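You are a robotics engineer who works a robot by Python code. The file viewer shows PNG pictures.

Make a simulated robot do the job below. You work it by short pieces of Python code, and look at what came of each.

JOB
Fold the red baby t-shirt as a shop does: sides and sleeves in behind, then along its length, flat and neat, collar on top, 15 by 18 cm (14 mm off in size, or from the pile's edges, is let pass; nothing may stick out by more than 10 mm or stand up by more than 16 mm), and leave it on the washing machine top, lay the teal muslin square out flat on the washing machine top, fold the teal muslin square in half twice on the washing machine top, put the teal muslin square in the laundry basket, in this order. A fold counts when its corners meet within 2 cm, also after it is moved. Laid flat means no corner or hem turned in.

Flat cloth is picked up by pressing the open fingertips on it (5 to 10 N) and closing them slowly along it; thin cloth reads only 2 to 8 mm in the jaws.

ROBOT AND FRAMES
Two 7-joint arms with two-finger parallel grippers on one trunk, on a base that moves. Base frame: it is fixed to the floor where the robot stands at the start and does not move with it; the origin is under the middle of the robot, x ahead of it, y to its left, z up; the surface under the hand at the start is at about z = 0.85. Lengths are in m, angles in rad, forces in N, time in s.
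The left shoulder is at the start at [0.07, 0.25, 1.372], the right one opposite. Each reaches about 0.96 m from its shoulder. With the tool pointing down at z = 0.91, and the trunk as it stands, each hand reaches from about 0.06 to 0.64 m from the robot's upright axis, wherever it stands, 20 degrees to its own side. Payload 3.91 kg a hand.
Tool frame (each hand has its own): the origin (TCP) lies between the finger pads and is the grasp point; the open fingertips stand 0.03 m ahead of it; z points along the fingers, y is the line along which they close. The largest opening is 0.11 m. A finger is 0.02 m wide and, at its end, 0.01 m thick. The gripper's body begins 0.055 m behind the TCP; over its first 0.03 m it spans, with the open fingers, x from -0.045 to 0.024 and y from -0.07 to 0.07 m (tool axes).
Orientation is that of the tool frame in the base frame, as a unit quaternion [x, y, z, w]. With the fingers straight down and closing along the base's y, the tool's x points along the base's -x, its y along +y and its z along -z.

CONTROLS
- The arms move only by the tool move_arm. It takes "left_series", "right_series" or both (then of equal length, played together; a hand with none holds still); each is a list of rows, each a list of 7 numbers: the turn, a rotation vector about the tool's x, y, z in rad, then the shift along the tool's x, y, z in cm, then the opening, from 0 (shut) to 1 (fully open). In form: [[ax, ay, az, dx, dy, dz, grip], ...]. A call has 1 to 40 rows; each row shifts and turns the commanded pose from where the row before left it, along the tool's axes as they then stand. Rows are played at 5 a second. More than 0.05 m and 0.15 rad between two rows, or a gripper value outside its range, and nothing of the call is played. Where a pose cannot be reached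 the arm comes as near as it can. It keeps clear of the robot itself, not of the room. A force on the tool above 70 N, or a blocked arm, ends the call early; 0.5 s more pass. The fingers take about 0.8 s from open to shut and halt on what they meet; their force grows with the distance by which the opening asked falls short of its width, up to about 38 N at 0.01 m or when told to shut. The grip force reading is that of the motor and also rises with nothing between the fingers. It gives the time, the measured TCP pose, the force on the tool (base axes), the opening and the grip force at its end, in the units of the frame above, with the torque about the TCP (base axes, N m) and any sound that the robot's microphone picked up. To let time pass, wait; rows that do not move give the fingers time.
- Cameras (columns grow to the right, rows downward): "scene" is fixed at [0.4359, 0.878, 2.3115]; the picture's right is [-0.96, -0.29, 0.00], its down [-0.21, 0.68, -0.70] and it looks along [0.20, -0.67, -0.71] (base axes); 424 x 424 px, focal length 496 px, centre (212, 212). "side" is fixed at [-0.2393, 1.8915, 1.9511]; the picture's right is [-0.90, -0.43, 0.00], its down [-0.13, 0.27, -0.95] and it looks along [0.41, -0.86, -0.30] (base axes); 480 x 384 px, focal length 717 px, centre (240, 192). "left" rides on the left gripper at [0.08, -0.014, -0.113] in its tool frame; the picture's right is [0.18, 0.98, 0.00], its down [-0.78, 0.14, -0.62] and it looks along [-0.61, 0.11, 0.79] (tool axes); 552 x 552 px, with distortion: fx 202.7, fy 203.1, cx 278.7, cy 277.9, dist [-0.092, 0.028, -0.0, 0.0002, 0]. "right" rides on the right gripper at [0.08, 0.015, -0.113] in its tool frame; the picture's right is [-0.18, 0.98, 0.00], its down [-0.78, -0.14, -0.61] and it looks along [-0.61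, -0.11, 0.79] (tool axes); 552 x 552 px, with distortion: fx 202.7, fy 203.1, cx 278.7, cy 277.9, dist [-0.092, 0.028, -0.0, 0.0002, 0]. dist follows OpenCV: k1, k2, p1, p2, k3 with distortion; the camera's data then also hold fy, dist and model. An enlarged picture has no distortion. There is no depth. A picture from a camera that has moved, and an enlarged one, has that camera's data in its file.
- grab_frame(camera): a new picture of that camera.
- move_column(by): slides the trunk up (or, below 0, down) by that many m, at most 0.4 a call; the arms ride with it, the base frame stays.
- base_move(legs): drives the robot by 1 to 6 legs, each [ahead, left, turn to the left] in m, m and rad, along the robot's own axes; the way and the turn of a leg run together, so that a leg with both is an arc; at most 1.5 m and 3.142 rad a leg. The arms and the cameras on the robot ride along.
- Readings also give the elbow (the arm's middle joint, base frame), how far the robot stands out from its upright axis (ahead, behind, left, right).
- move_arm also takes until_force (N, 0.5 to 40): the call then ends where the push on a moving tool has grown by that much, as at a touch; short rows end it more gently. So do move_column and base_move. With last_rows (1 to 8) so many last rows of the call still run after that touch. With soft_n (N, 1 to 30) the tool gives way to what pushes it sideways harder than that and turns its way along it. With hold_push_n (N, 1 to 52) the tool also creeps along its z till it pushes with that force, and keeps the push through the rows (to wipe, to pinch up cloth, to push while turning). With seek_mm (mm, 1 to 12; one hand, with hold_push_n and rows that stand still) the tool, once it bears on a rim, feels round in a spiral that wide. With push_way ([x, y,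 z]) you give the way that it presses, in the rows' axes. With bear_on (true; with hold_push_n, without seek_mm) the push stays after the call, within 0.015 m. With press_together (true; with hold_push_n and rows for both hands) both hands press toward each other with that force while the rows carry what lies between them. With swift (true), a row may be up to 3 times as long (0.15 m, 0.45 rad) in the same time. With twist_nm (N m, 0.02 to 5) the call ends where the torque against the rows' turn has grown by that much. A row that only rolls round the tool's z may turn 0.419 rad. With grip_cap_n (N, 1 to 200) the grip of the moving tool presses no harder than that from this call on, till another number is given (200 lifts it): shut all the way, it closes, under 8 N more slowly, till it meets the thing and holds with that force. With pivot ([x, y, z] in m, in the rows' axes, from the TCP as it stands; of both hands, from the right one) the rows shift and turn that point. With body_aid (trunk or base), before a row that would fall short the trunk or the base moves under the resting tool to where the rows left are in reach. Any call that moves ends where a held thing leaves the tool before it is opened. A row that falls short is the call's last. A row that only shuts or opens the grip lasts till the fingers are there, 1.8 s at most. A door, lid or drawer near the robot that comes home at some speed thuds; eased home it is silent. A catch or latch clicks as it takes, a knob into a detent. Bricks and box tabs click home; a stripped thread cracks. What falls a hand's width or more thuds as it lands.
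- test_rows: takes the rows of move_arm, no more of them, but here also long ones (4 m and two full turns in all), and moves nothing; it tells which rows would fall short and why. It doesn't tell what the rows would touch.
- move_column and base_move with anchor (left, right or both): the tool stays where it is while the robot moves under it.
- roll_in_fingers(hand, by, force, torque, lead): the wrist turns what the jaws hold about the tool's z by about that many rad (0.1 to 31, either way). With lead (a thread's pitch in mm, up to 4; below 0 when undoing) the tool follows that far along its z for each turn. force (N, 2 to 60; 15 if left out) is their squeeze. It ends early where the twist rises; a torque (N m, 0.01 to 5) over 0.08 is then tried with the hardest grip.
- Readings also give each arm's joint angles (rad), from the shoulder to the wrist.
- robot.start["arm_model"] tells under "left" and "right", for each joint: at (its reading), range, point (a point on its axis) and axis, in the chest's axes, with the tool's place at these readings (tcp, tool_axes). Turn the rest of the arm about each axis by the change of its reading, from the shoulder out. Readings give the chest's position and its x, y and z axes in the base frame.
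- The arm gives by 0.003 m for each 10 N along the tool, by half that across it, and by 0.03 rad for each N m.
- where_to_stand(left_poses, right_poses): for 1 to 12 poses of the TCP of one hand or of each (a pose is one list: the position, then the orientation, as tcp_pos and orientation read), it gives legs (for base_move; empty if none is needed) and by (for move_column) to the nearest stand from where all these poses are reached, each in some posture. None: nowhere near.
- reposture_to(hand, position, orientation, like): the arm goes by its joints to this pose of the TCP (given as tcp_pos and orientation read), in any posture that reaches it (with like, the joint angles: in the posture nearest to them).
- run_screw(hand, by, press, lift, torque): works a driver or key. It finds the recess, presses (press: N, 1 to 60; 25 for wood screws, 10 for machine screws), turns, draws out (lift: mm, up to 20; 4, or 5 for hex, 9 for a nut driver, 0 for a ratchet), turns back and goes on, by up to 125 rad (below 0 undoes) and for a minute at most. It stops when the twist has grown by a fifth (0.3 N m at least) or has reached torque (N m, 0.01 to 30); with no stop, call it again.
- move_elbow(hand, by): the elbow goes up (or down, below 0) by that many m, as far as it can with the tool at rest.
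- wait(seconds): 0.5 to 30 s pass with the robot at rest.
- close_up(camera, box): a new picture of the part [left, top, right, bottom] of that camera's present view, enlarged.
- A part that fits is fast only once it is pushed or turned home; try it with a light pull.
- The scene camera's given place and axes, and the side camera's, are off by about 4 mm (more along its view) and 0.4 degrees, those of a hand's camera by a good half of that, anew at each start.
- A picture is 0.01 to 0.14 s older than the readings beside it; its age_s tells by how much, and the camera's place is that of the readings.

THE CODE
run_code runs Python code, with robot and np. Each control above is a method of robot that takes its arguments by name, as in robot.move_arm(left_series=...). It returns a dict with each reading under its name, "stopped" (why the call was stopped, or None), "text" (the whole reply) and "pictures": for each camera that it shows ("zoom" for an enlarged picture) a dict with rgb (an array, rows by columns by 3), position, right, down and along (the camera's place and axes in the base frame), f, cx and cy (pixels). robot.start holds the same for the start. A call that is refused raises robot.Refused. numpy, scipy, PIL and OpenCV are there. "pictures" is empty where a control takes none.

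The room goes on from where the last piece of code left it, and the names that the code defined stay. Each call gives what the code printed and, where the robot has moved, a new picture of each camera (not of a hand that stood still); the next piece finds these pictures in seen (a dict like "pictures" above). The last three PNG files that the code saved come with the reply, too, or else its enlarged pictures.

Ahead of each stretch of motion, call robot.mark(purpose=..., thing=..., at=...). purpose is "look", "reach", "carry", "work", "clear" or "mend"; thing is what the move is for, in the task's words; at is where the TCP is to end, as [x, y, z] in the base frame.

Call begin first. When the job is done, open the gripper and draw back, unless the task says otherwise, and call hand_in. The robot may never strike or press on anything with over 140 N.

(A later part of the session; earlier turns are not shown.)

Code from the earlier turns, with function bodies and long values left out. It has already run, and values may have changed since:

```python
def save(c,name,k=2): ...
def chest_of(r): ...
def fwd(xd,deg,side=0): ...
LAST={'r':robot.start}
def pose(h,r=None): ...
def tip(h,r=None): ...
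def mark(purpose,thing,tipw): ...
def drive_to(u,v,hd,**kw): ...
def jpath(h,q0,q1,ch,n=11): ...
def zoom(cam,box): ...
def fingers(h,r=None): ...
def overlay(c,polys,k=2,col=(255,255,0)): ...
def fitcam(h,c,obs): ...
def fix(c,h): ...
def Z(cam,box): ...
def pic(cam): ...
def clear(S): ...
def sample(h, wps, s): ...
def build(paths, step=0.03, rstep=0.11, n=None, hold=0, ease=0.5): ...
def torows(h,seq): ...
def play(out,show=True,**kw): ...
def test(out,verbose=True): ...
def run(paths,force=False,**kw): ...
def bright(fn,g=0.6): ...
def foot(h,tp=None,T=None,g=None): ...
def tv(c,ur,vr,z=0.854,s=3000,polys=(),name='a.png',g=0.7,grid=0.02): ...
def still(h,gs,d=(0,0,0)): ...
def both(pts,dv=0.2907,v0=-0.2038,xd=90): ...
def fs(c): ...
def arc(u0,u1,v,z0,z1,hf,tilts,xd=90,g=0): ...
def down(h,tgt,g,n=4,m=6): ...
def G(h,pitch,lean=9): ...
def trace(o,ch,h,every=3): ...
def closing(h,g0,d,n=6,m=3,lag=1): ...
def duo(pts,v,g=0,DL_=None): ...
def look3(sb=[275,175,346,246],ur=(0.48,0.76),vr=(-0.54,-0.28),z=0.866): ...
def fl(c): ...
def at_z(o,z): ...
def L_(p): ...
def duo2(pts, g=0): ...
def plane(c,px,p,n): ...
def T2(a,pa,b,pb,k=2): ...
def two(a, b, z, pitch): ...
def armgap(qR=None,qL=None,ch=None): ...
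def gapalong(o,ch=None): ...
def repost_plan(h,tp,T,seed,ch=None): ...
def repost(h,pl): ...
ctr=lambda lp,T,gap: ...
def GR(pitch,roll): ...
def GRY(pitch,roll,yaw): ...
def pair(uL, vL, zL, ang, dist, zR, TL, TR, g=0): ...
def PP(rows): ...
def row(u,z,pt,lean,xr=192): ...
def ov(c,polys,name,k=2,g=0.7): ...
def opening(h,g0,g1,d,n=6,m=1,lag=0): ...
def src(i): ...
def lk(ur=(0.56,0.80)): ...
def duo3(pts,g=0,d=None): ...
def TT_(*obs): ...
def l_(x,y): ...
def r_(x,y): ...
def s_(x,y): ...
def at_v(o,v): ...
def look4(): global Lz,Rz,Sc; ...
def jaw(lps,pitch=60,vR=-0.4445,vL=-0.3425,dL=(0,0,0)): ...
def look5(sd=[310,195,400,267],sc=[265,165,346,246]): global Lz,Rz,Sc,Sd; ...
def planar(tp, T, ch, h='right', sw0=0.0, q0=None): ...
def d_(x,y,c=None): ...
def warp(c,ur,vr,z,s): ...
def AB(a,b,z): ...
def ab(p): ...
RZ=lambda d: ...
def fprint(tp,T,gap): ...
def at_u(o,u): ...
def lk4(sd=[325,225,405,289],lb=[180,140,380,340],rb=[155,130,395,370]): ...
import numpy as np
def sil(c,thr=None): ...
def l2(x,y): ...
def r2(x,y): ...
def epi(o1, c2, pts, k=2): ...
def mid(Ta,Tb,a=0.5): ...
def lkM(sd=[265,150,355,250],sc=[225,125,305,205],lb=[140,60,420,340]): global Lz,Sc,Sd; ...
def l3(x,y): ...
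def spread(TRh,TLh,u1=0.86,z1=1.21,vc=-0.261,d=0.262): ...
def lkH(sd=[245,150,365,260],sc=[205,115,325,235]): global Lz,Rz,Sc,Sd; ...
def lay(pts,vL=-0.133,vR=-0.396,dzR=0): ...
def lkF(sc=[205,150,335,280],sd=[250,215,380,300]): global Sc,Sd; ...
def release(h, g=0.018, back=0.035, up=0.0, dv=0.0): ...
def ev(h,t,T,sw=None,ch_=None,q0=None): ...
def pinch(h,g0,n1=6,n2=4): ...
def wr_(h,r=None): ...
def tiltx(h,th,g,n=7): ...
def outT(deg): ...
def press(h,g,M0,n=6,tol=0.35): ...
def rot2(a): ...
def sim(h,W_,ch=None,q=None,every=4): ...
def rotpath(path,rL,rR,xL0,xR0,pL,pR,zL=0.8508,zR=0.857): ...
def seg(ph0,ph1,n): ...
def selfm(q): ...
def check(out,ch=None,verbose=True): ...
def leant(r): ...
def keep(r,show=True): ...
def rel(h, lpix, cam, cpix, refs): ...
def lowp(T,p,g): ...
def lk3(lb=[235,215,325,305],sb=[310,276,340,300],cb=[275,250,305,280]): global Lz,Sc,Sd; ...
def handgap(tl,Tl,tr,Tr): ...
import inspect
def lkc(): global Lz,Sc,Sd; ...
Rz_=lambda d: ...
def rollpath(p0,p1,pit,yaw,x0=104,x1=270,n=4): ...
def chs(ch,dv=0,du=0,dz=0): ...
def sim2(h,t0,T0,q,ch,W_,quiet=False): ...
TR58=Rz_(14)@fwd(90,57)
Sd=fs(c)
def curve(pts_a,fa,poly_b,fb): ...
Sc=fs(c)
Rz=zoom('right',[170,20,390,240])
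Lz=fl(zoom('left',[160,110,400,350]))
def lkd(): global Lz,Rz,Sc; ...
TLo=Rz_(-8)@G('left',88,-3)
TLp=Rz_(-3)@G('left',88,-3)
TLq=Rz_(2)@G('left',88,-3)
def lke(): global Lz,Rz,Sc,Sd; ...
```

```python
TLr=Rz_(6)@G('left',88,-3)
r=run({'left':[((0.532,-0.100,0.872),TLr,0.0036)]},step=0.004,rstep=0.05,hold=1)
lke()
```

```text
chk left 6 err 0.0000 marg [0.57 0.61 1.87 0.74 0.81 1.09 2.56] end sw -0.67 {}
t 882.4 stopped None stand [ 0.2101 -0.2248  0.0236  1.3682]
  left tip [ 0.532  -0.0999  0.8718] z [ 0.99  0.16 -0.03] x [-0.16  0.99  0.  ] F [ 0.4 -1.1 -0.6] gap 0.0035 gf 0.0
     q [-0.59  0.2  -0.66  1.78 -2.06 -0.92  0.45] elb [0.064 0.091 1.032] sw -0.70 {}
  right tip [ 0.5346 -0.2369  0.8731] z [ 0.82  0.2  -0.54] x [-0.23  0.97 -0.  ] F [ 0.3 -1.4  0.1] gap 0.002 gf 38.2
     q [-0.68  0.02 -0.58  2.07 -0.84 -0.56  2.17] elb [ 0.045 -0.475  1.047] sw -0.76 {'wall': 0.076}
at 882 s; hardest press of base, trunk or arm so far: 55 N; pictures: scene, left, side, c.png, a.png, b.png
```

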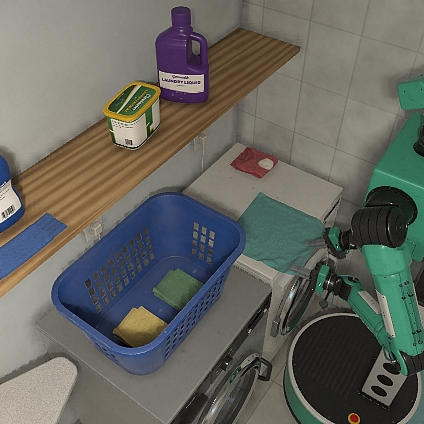

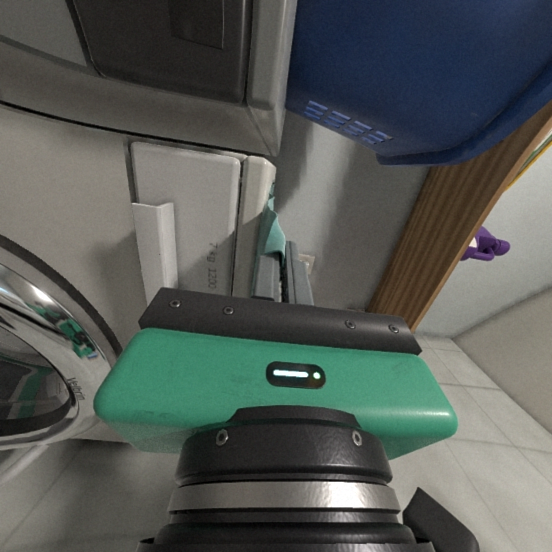

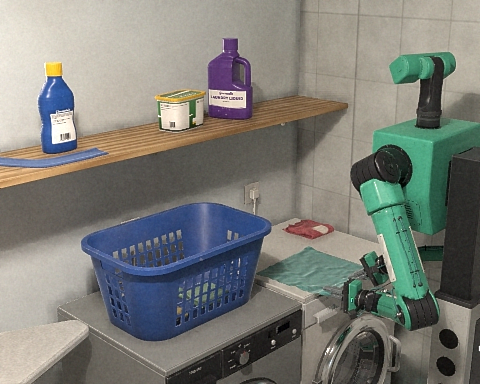

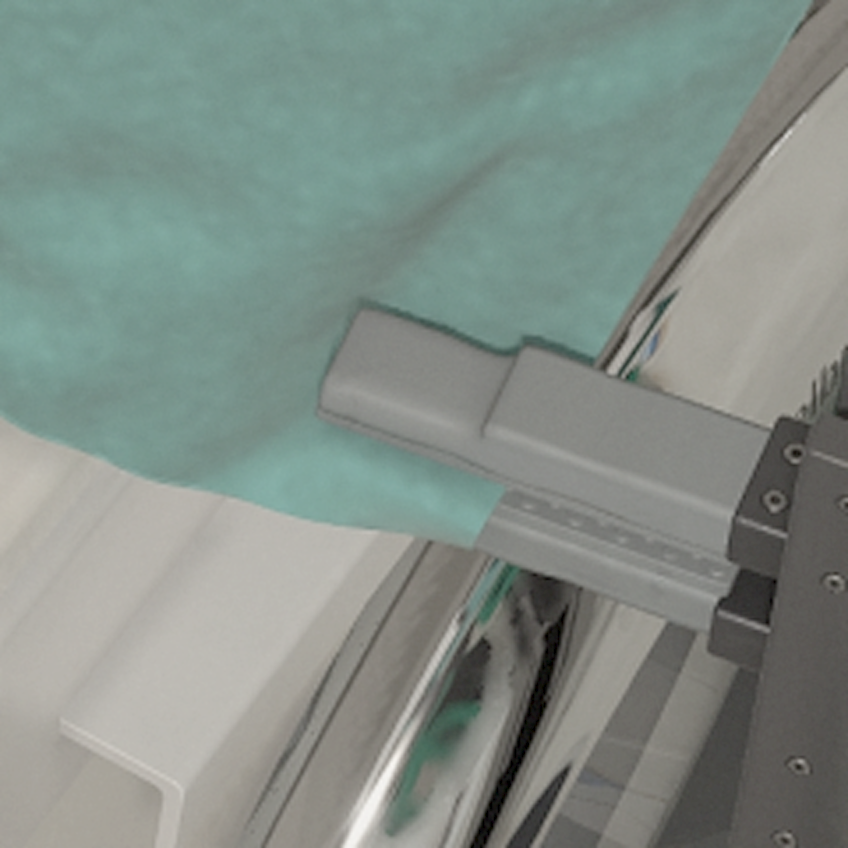

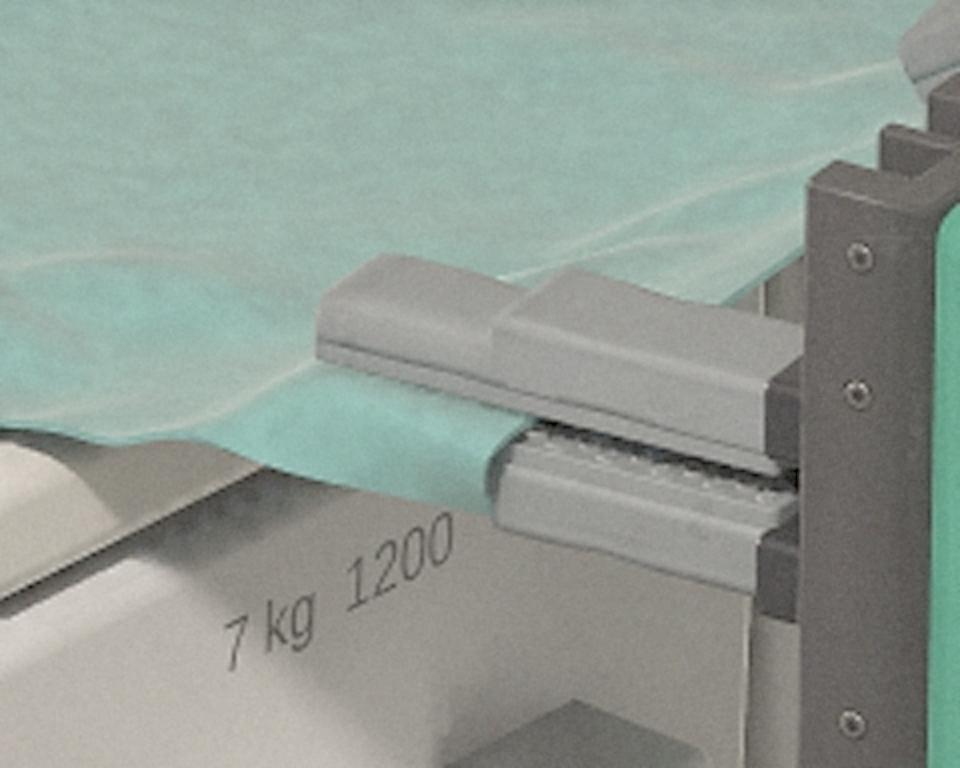

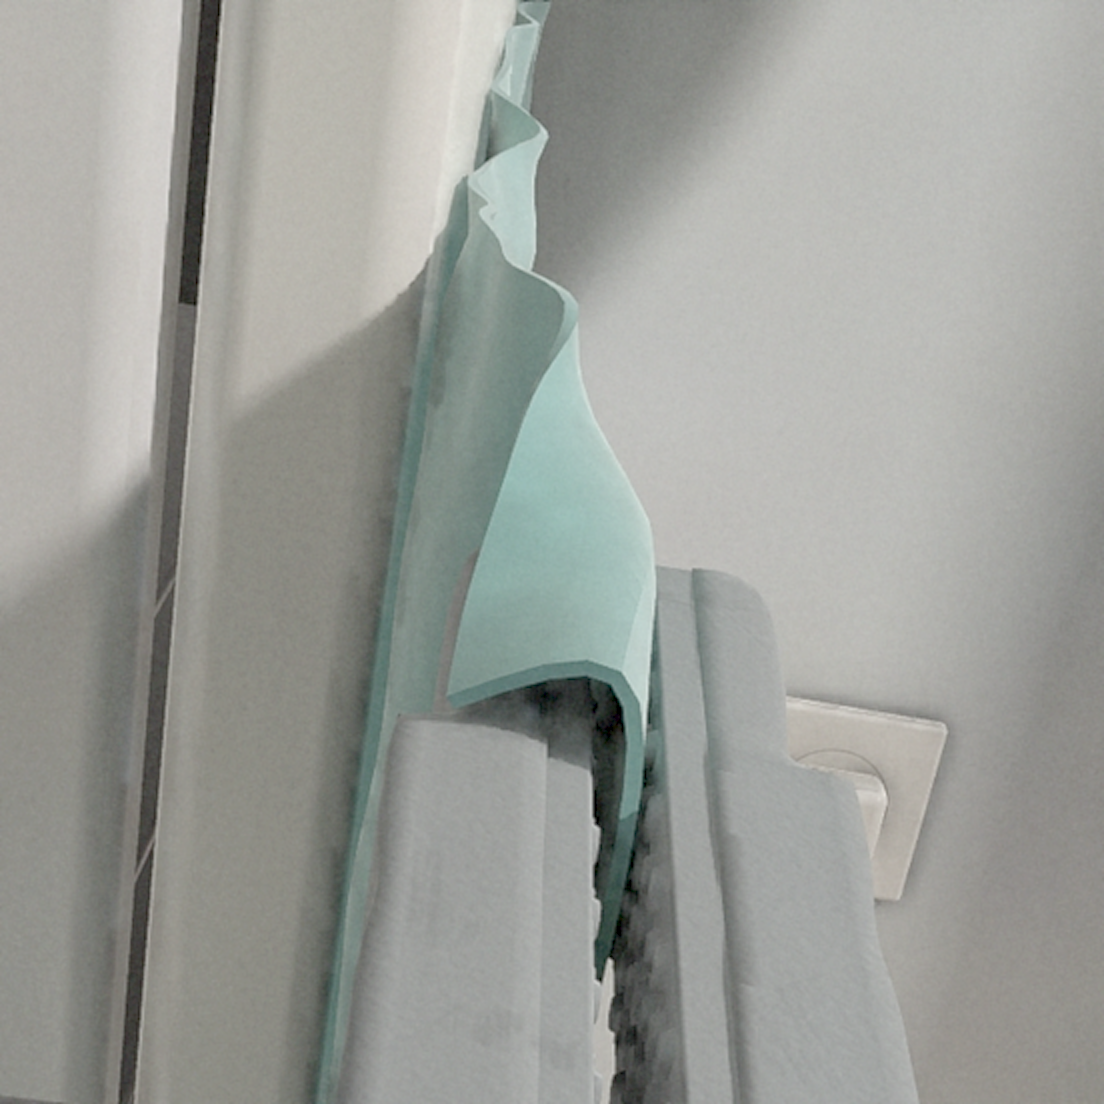

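```python
r=run({'left':[((0.532,-0.082,0.872),TLr,0.0036)]},step=0.005,rstep=0.05,hold=1)
lke()
```

```text
chk left 6 err 0.0000 marg [0.56 0.6  1.91 0.72 0.81 1.09 2.55] end sw -0.66 {}
t 884.0 stopped None stand [ 0.2101 -0.2248  0.0236  1.3682]
  left tip [ 0.5321 -0.0819  0.8716] z [ 0.99  0.16 -0.04] x [-0.16  0.99  0.  ] F [ 0.1 -1.  -0.4] gap 0.0035 gf 0.1
     q [-0.6   0.23 -0.64  1.8  -2.04 -0.9   0.45] elb [0.061 0.105 1.036] sw -0.66 {}
  right tip [ 0.5346 -0.2369  0.873 ] z [ 0.82  0.2  -0.54] x [-0.23  0.97 -0.  ] F [ 0.3 -1.6  0.1] gap 0.002 gf 37.5
     q [-0.68  0.02 -0.58  2.07 -0.84 -0.56  2.17] elb [ 0.045 -0.475  1.047] sw -0.76 {'wall': 0.076}
at 884 s; hardest press of base, trunk or arm so far: 55 N; pictures: scene, left, side, c.png, a.png, b.png
```

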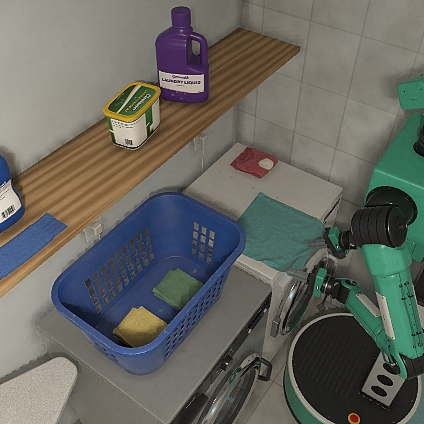

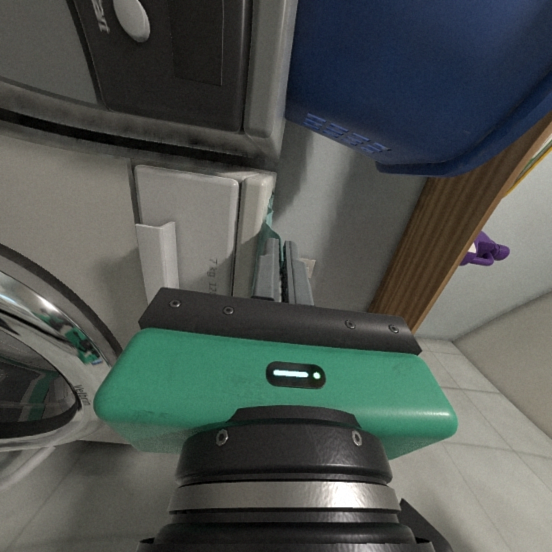

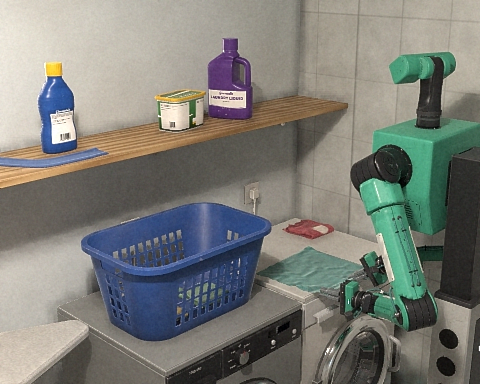

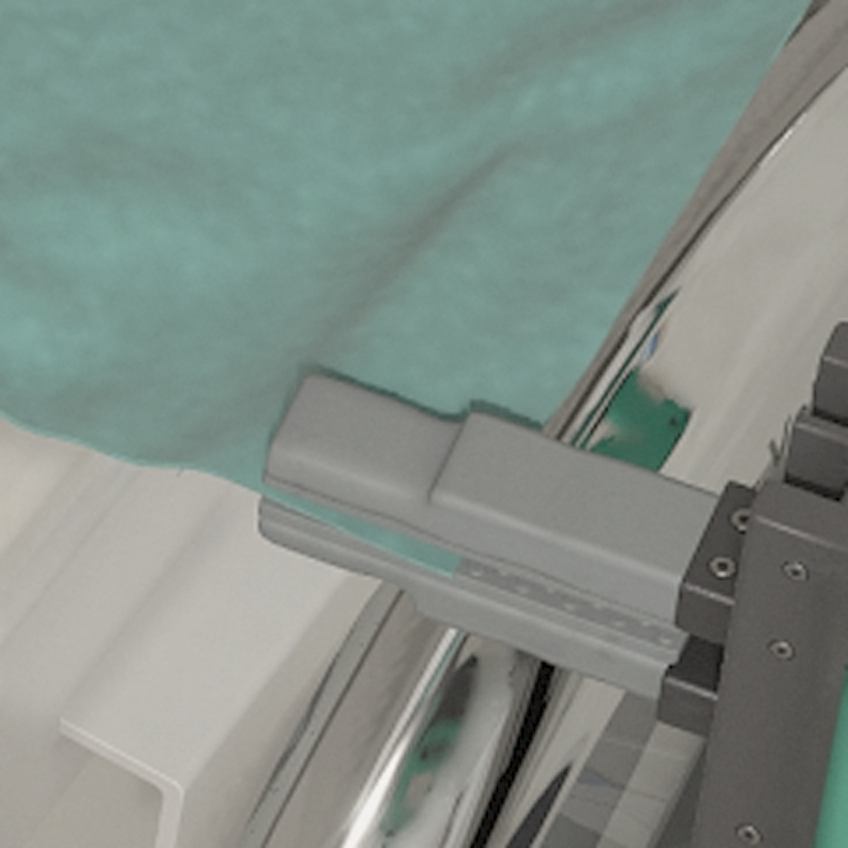

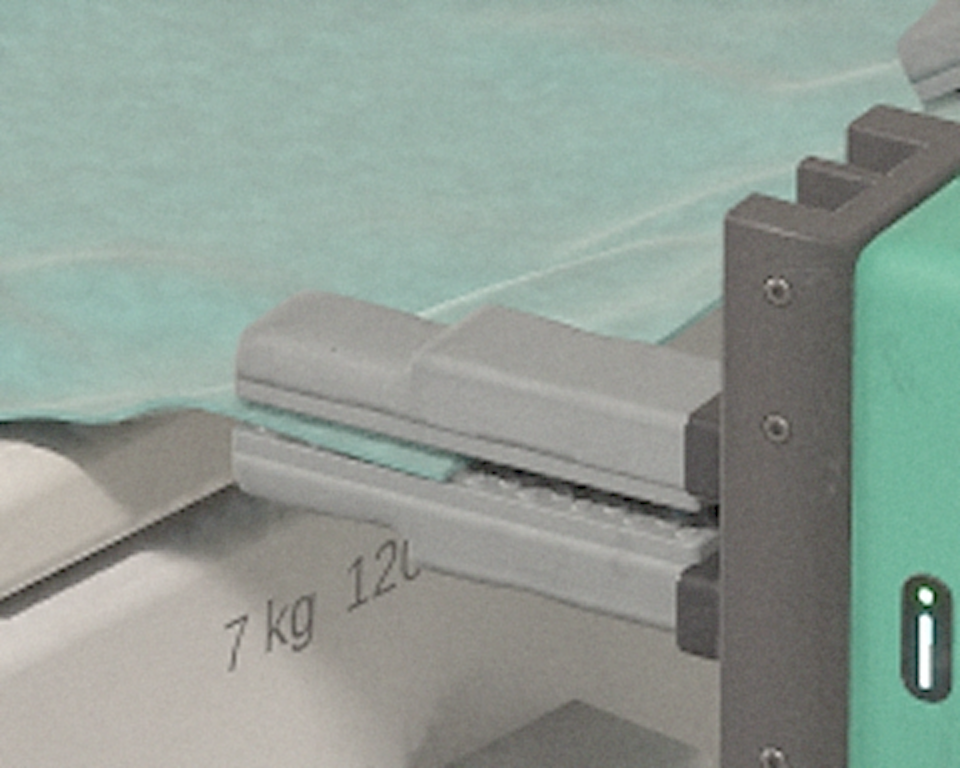

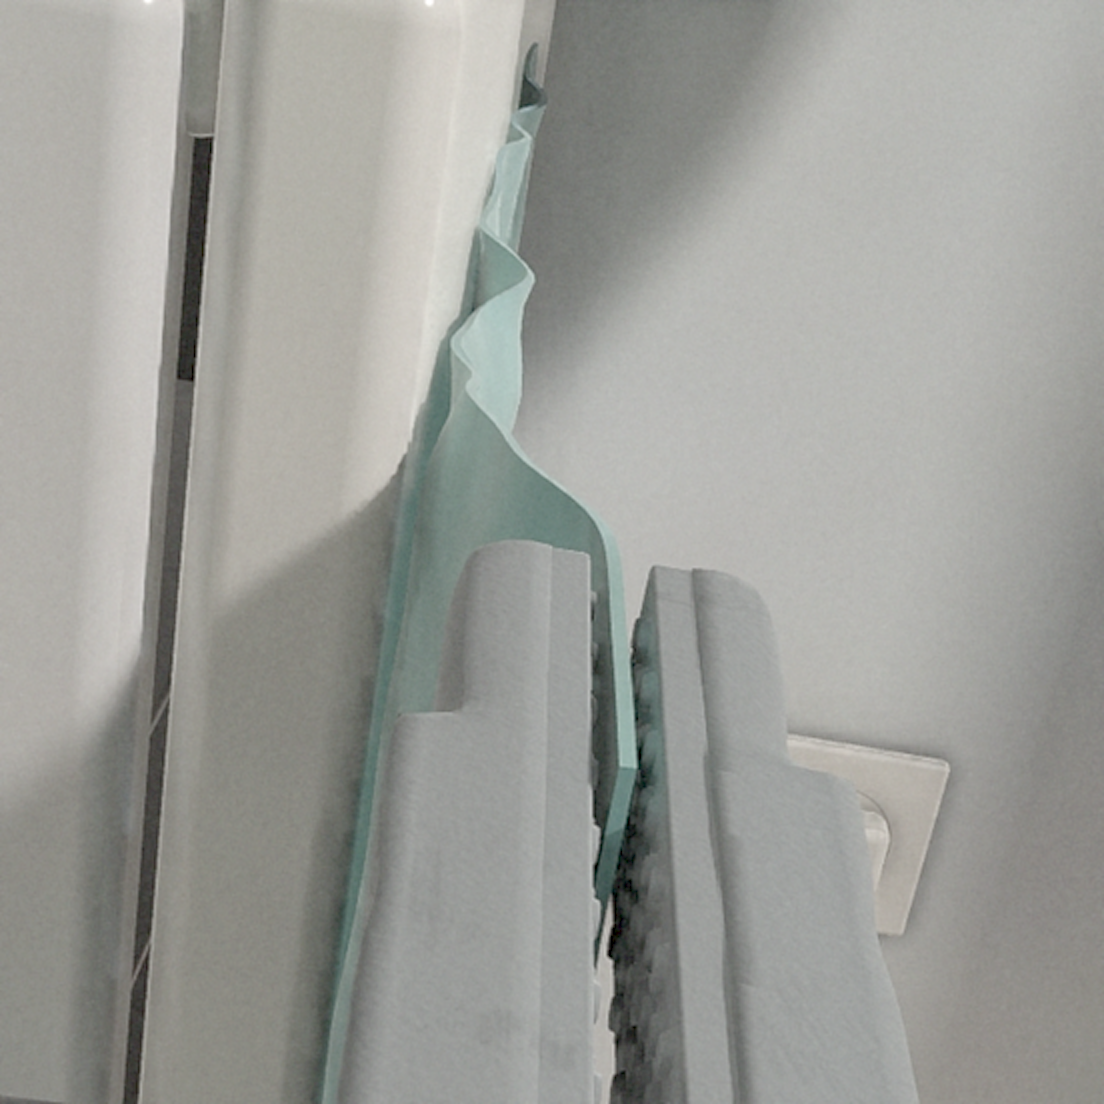

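```python
r=run({'left':[(None,None,0.0)]},n=1,hold=5)
print(LAST['r']['left_finger_gap'],LAST['r']['left_grip_force'])
c2=zoom('side',[250,215,380,319]);save(c2,'a.png',2);bright('a.png',0.7);Sd=fs(c2)
c2=zoom('scene',[205,150,345,290]);Sc=fs(c2);tv(Sc,(0.48,0.95),(-0.50,-0.02),z=0.857,s=2000,name='c.png')
tv(Sd,(0.48,0.95),(-0.50,-0.02),z=0.857,s=2000,name='b.png')
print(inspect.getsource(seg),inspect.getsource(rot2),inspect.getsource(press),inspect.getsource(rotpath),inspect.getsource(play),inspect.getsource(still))
```

```text
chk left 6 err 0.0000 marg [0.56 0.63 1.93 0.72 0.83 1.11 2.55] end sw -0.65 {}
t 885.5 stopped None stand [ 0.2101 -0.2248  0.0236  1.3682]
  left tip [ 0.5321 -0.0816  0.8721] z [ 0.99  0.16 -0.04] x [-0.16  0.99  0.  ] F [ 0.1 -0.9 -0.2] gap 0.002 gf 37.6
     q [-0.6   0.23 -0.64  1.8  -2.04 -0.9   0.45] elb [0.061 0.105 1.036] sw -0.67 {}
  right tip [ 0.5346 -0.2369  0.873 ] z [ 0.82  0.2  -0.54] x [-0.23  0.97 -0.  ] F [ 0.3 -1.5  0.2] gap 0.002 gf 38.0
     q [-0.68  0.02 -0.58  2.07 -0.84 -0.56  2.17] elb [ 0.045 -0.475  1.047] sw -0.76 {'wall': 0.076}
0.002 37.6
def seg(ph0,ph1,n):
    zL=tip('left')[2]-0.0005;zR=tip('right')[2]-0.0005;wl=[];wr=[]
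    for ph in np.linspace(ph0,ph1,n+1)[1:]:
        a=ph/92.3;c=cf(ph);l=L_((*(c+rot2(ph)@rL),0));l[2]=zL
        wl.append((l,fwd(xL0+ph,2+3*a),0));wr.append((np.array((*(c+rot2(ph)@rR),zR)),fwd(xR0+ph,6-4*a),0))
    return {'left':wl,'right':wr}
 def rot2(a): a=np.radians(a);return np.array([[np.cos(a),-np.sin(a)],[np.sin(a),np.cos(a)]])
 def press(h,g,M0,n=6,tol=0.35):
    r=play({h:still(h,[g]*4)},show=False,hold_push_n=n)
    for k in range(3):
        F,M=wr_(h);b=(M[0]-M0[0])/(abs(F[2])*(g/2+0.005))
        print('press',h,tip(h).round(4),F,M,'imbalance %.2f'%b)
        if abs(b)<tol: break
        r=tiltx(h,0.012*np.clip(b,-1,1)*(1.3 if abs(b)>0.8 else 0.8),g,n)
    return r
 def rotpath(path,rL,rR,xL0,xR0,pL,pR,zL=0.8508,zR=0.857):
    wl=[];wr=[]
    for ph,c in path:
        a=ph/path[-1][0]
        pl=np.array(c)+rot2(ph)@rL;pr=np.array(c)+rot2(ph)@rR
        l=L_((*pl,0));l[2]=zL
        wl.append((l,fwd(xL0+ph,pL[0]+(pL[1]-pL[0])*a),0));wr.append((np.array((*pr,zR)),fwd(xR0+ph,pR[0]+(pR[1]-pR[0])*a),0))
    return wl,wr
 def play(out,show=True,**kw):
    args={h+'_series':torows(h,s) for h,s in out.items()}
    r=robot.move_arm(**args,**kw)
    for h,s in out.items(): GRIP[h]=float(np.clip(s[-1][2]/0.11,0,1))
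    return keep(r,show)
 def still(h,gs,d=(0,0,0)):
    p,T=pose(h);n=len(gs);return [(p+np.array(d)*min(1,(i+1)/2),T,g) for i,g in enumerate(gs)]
at 886 s; hardest press of base, trunk or arm so far: 55 N; pictures: scene, side, a.png, c.png, b.png
```

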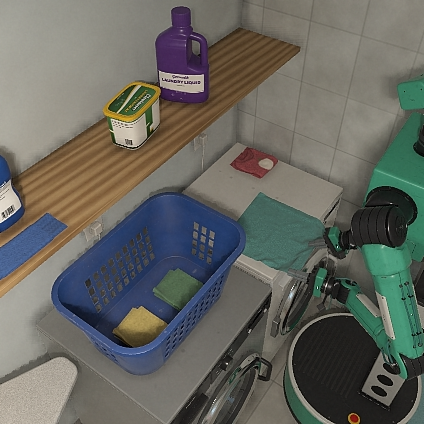

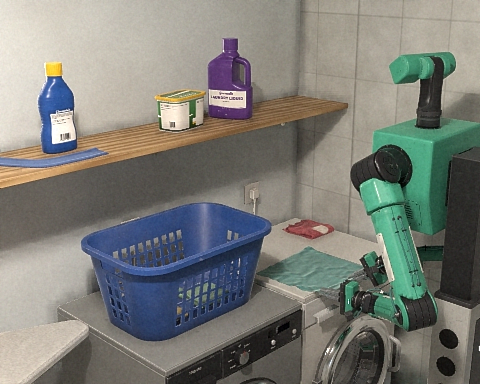

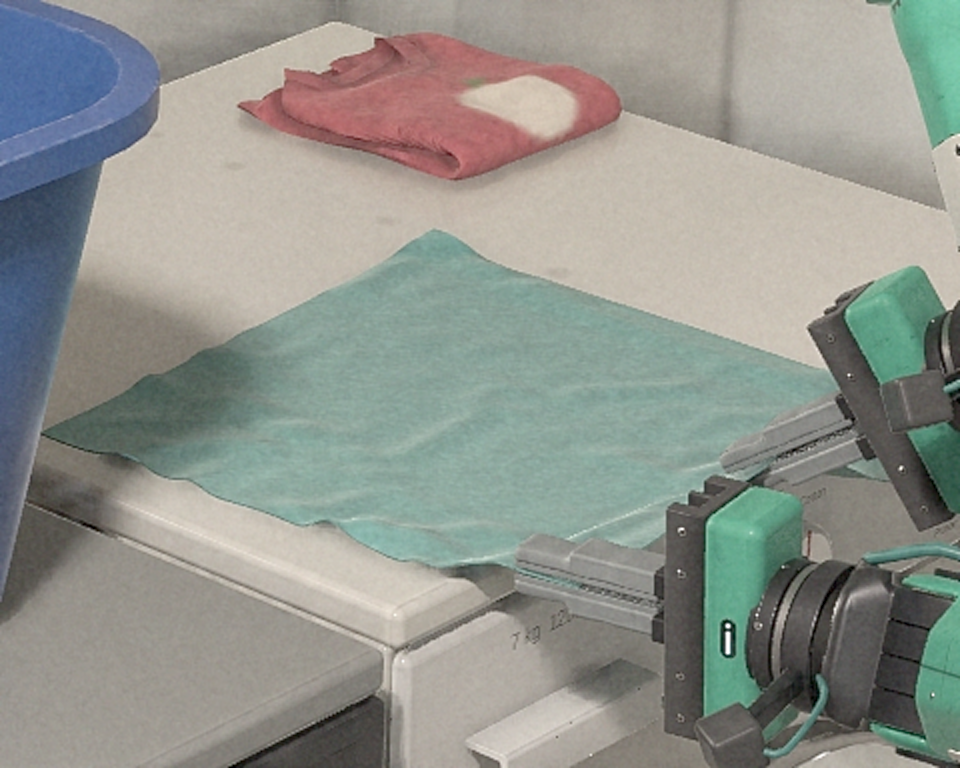

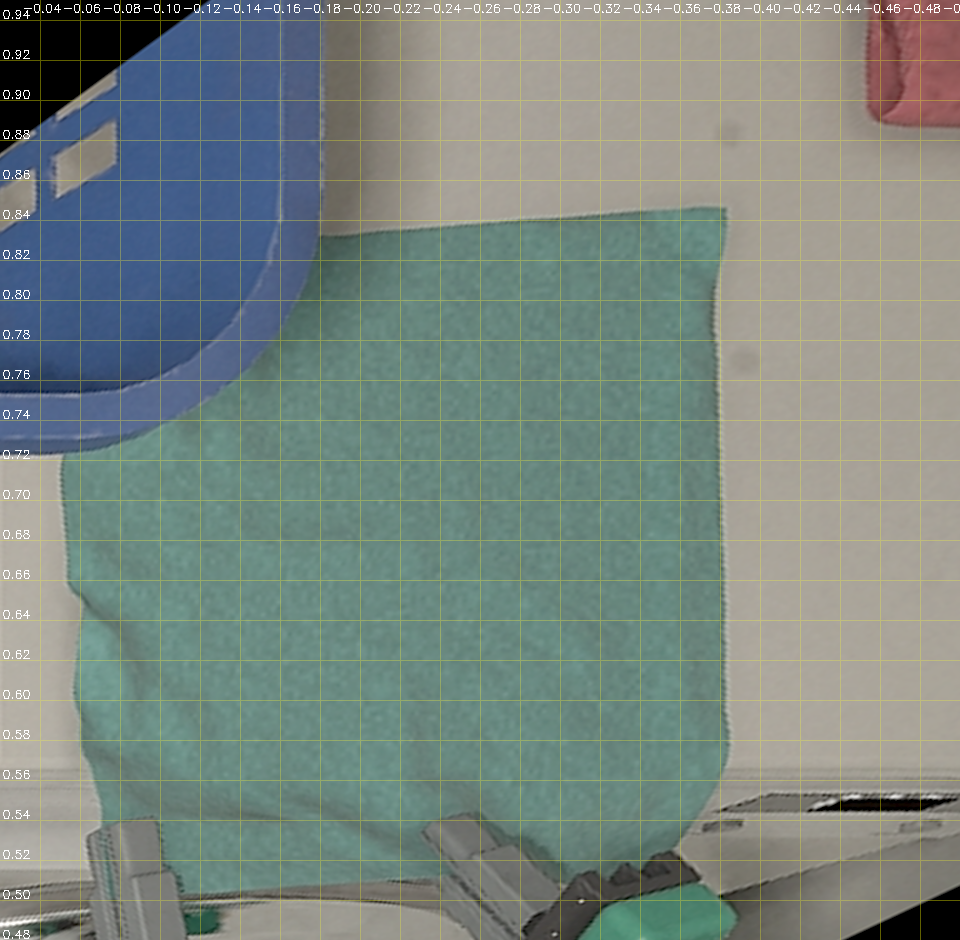

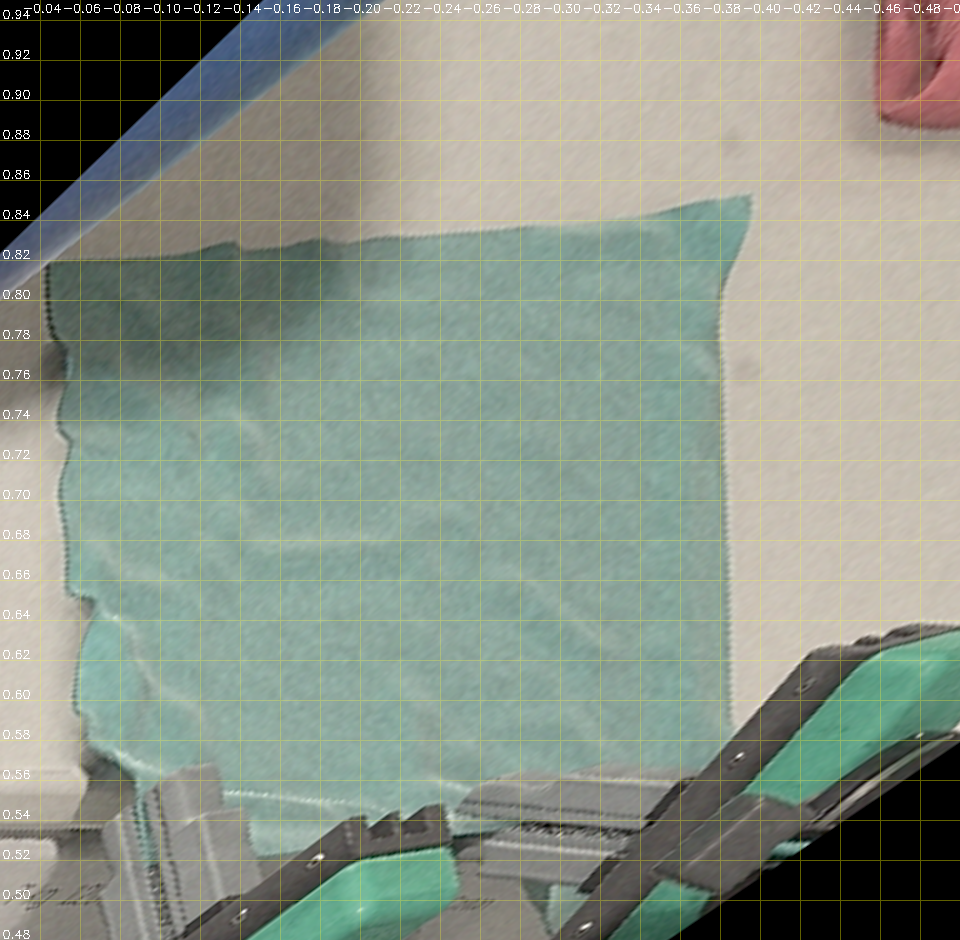

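```python
ch0=chest_of(LAST['r']);qR=np.array(LAST['r']['right_joint angles']);qL=np.array(LAST['r']['left_joint angles'])
pL0=L_((0.777,-0.090,0));pL1=L_((0.875,-0.133,0));pR0=np.array((0.795,-0.338,0));pR1=np.array((0.876,-0.381,0))
Z=lambda p,z: np.array((p[0],p[1],z))
for xd,pt in ((90,15),(110,15),(90,25)):
    TPl=fwd(xd,pt);print('left',xd,pt)
    Wl=[((0.515,-0.085,0.862),TLr,0.05),((0.485,-0.092,0.868),Rz_(3)@G('left',80,-3),0.05),((0.50,-0.10,0.925),mid(G('left',80,-3),TPl,0.25),0.02),((0.66,-0.10,0.925),mid(G('left',80,-3),TPl,0.75),0),(Z(pL0,0.875),TPl,0),(Z(pL0,0.851),TPl,0),(Z(pL1,0.851),TPl,0)]
    sim2('left',tip('left'),pose('left')[1],qL,ch0,Wl)
TPr=fwd(95,15)
Wr=[((0.520,-0.24,0.868),TR58,0.04),((0.490,-0.25,0.88),TR58,0.04),((0.51,-0.27,0.925),mid(TR58,TPr,0.25),0.02),((0.67,-0.32,0.925),mid(TR58,TPr,0.75),0),(Z(pR0,0.88),TPr,0),(Z(pR0,0.857),TPr,0),(Z(pR1,0.857),TPr,0)]
sim2('right',tip('right'),pose('right')[1],qR,ch0,Wr)
```

```text
left 90 15
l [ 0.515 -0.085  0.862] e0.0000 [-0.61  0.24 -0.66  1.76 -2.07 -0.94  0.49] mg 0.54@0 sw -0.75 self 0.35 {}
l [ 0.485 -0.092  0.868] e0.0000 [-0.72  0.25 -0.65  1.89 -1.96 -0.82  0.36] mg 0.43@0 sw -0.96 self 0.37 {}
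l [ 0.5   -0.1    0.925] e0.0000 [-0.77  0.23 -0.62  2.23 -1.24 -0.72 -0.43] mg 0.28@3 sw -0.78 self 0.32 {}
l [ 0.66  -0.1    0.925] e0.0000 [-0.11  0.09 -0.49  2.16 -0.22 -1.54 -1.13] mg 0.23@3 sw 0.03 self 0.21 {}
l [ 0.769 -0.101  0.875] e0.0000 [ 0.23 -0.01 -0.36  1.69 -0.02 -1.66 -1.24] mg 0.34@5 sw 0.08 self 0.11 {'basket': 0.032}
l [ 0.769 -0.101  0.851] e0.0000 [ 0.21 -0.01 -0.36  1.64 -0.02 -1.6  -1.23] mg 0.38@5 sw 0.08 self 0.11 {'basket': 0.034, 'top': 0.057}
l [ 0.867 -0.144  0.851] e0.0000 [ 0.47 -0.11 -0.36  1.26 -0.02 -1.49 -1.22] mg 0.29@1 sw 0.08 self 0.10 {'basket': 0.044, 'top': 0.057}
left 110 15
l [ 0.515 -0.085  0.862] e0.0000 [-0.61  0.24 -0.66  1.76 -2.07 -0.94  0.49] mg 0.54@0 sw -0.75 self 0.35 {}
l [ 0.485 -0.092  0.868] e0.0000 [-0.72  0.25 -0.65  1.89 -1.96 -0.82  0.36] mg 0.43@0 sw -0.96 self 0.37 {}
l [ 0.5   -0.1    0.925] e0.0000 [-0.79  0.19 -0.61  2.22 -1.28 -0.72 -0.35] mg 0.29@3 sw -0.84 self 0.30 {}
l [ 0.66  -0.1    0.925] e0.0000 [-0.16 -0.04 -0.42  2.15 -0.33 -1.52 -0.99] mg 0.24@3 sw -0.13 self 0.08 {}
l [ 0.769 -0.101  0.875] e0.0000 [ 0.19 -0.13 -0.24  1.69 -0.14 -1.65 -1.03] mg 0.27@1 sw -0.10 self -0.01 {'basket': 0.04}
l [ 0.769 -0.101  0.851] e0.0000 [ 0.18 -0.13 -0.24  1.64 -0.14 -1.59 -1.02] mg 0.27@1 sw -0.10 self -0.01 {'basket': 0.042, 'top': 0.058}
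l [ 0.867 -0.144  0.851] e0.0000 [ 0.44 -0.2  -0.23  1.26 -0.15 -1.48 -0.97] mg 0.20@1 sw -0.09 self -0.03 {'basket': 0.051, 'top': 0.058}
left 90 25
l [ 0.515 -0.085  0.862] e0.0000 [-0.61  0.24 -0.66  1.76 -2.07 -0.94  0.49] mg 0.54@0 sw -0.75 self 0.35 {}
l [ 0.485 -0.092  0.868] e0.0000 [-0.72  0.25 -0.65  1.89 -1.96 -0.82  0.36] mg 0.43@0 sw -0.96 self 0.37 {}
l [ 0.5   -0.1    0.925] e0.0000 [-0.79  0.22 -0.6   2.21 -1.34 -0.67 -0.35] mg 0.30@3 sw -0.84 self 0.32 {}
l [ 0.66  -0.1    0.925] e0.0000 [-0.17  0.13 -0.52  2.17 -0.3  -1.37 -1.07] mg 0.25@3 sw 0.04 self 0.25 {}
l [ 0.769 -0.101  0.875] e0.0000 [ 0.15  0.04 -0.41  1.77 -0.07 -1.49 -1.18] mg 0.40@3 sw 0.12 self 0.16 {'basket': 0.035}
l [ 0.769 -0.101  0.851] e0.0000 [ 0.14  0.04 -0.41  1.72 -0.07 -1.43 -1.17] mg 0.44@1 sw 0.12 self 0.16 {'basket': 0.037, 'top': 0.043}
l [ 0.867 -0.144  0.851] e0.0000 [ 0.38 -0.07 -0.42  1.37 -0.08 -1.34 -1.16] mg 0.33@1 sw 0.11 self 0.11 {'basket': 0.046, 'top': 0.043}
r [ 0.52  -0.24   0.868] e0.0000 [-0.71  0.04 -0.57  2.07 -0.86 -0.53  2.19] mg 0.43@1 sw -0.81 self 0.15 {}
r [ 0.49 -0.25  0.88] e0.0000 [-0.81  0.05 -0.57  2.13 -0.91 -0.49  2.22] mg 0.34@0 sw -0.97 self 0.16 {}
r [ 0.51  -0.27   0.925] e0.0000 [-0.7   0.07 -0.62  2.32 -0.62 -0.92  1.97] mg 0.19@3 sw -0.67 self 0.19 {'wall': 0.051}
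r [ 0.67  -0.32   0.925] e0.0000 [-0.11 -0.08 -0.34  2.13 -0.21 -1.61  1.72] mg 0.19@3 sw -0.14 self 0.04 {}
r [ 0.795 -0.338  0.88 ] e0.0000 [ 0.24 -0.11 -0.2   1.66 -0.12 -1.66  1.7 ] mg 0.29@1 sw -0.07 self 0.01 {}
r [ 0.795 -0.338  0.857] e0.0000 [ 0.22 -0.11 -0.2   1.61 -0.12 -1.6   1.7 ] mg 0.29@1 sw -0.07 self 0.01 {}
r [ 0.876 -0.381  0.857] e0.0000 [ 0.41 -0.06 -0.12  1.37 -0.04 -1.52  1.64] mg 0.30@1 sw -0.00 self 0.03 {}
at 886 s; hardest press of base, trunk or arm so far: 55 N; pictures: none, as the robot has not moved
```

```python
TPl=fwd(90,16);TPr=fwd(108,16)
Wl=[((0.530,-0.084,0.860),TLr,0.04),((0.490,-0.090,0.864),Rz_(3)@G('left',82,-3),0.04),((0.495,-0.10,0.915),mid(G('left',82,-3),TPl,0.25),0.02),((0.66,-0.105,0.925),mid(G('left',82,-3),TPl,0.8),0),(Z(pL0,0.868)-np.array((0.004,0,0)),TPl,0)]
Wr=[((0.533,-0.237,0.863),TR58,0.035),((0.495,-0.250,0.882),TR58,0.035),((0.51,-0.27,0.925),mid(TR58,TPr,0.25),0.02),((0.67,-0.32,0.925),mid(TR58,TPr,0.8),0),(Z(pR0,0.875)-np.array((0.004,0,0)),TPr,0)]
sim2('right',tip('right'),pose('right')[1],qR,ch0,Wr+[(Z(pR0,0.857),TPr,0),(Z(pR1,0.857),TPr,0)])
print([round(handgap(a[0],a[1],w[0],w[1]),3) for a,w in zip(Wl,Wr)])
mark('clear','teal muslin square',(0.49,-0.09,0.864))
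r=run({'left':Wl[:2],'right':Wr[:2]},step=0.015,hold=1)
c2=zoom('side',[280,240,380,320]);save(c2,'a.png',2);bright('a.png',0.7);Sd=fs(c2)
Lz=fl(zoom('left',[160,110,400,350]));save(Lz,'b.png',2);bright('b.png',0.55)
c2=zoom('scene',[205,150,345,290]);Sc=fs(c2);tv(Sc,(0.48,0.95),(-0.50,-0.02),z=0.857,s=2000,name='c.png')
```

```text
r [ 0.533 -0.237  0.863] e0.0000 [-0.67  0.03 -0.57  2.05 -0.83 -0.54  2.19] mg 0.43@1 sw -0.75 self 0.15 {}
r [ 0.495 -0.25   0.882] e0.0000 [-0.79  0.05 -0.57  2.13 -0.89 -0.51  2.21] mg 0.36@0 sw -0.94 self 0.16 {}
r [ 0.51  -0.27   0.925] e0.0000 [-0.68  0.11 -0.63  2.33 -0.6  -0.93  1.94] mg 0.19@3 sw -0.62 self 0.21 {'wall': 0.043}
r [ 0.67  -0.32   0.925] e0.0000 [-0.07 -0.01 -0.38  2.12 -0.15 -1.66  1.62] mg 0.18@3 sw -0.05 self 0.11 {'wall': 0.048}
r [ 0.791 -0.338  0.875] e0.0000 [ 0.23 -0.03 -0.28  1.67 -0.05 -1.64  1.56] mg 0.34@5 sw 0.04 self 0.09 {}
r [ 0.795 -0.338  0.857] e0.0000 [ 0.23 -0.03 -0.28  1.62 -0.05 -1.59  1.56] mg 0.37@1 sw 0.04 self 0.09 {}
r [ 0.876 -0.381  0.857] e0.0000 [ 0.41  0.01 -0.21  1.38  0.03 -1.51  1.48] mg 0.38@1 sw 0.10 self 0.10 {}
[np.float64(0.027), np.float64(0.04), np.float64(0.044), np.float64(0.072), np.float64(0.088)]
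 chk left 7 err 0.0000 marg [0.46 0.63 1.91 0.66 0.81 1.08 2.52] end sw -0.91 {}
 chk right 7 err 0.0000 marg [0.36 0.43 1.99 0.38 1.97 1.46 0.8 ] end sw -0.94 {'wall': 0.062}
t 887.5 stopped None stand [ 0.2101 -0.2248  0.0236  1.3682]
  left tip [ 0.4899 -0.0901  0.8637] z [ 0.99  0.1  -0.14] x [-0.1   0.99  0.01] F [ 0.4 -0.6 -0.4] gap 0.0397 gf 0.1
     q [-0.69  0.27 -0.66  1.85 -2.   -0.86  0.41] elb [0.034 0.117 1.059] sw -0.92 {}
  right tip [ 0.495  -0.25    0.8825] z [ 0.81  0.2  -0.54] x [-0.24  0.97 -0.  ] F [ 0.2 -1.4 -0.2] gap 0.0348 gf 0.0
     q [-0.81  0.04 -0.56  2.13 -0.9  -0.49  2.19] elb [ 0.006 -0.482  1.08 ] sw -0.98 {'wall': 0.069}
at 888 s; hardest press of base, trunk or arm so far: 55 N; pictures: scene, right, left, side, a.png, b.png, c.png
```

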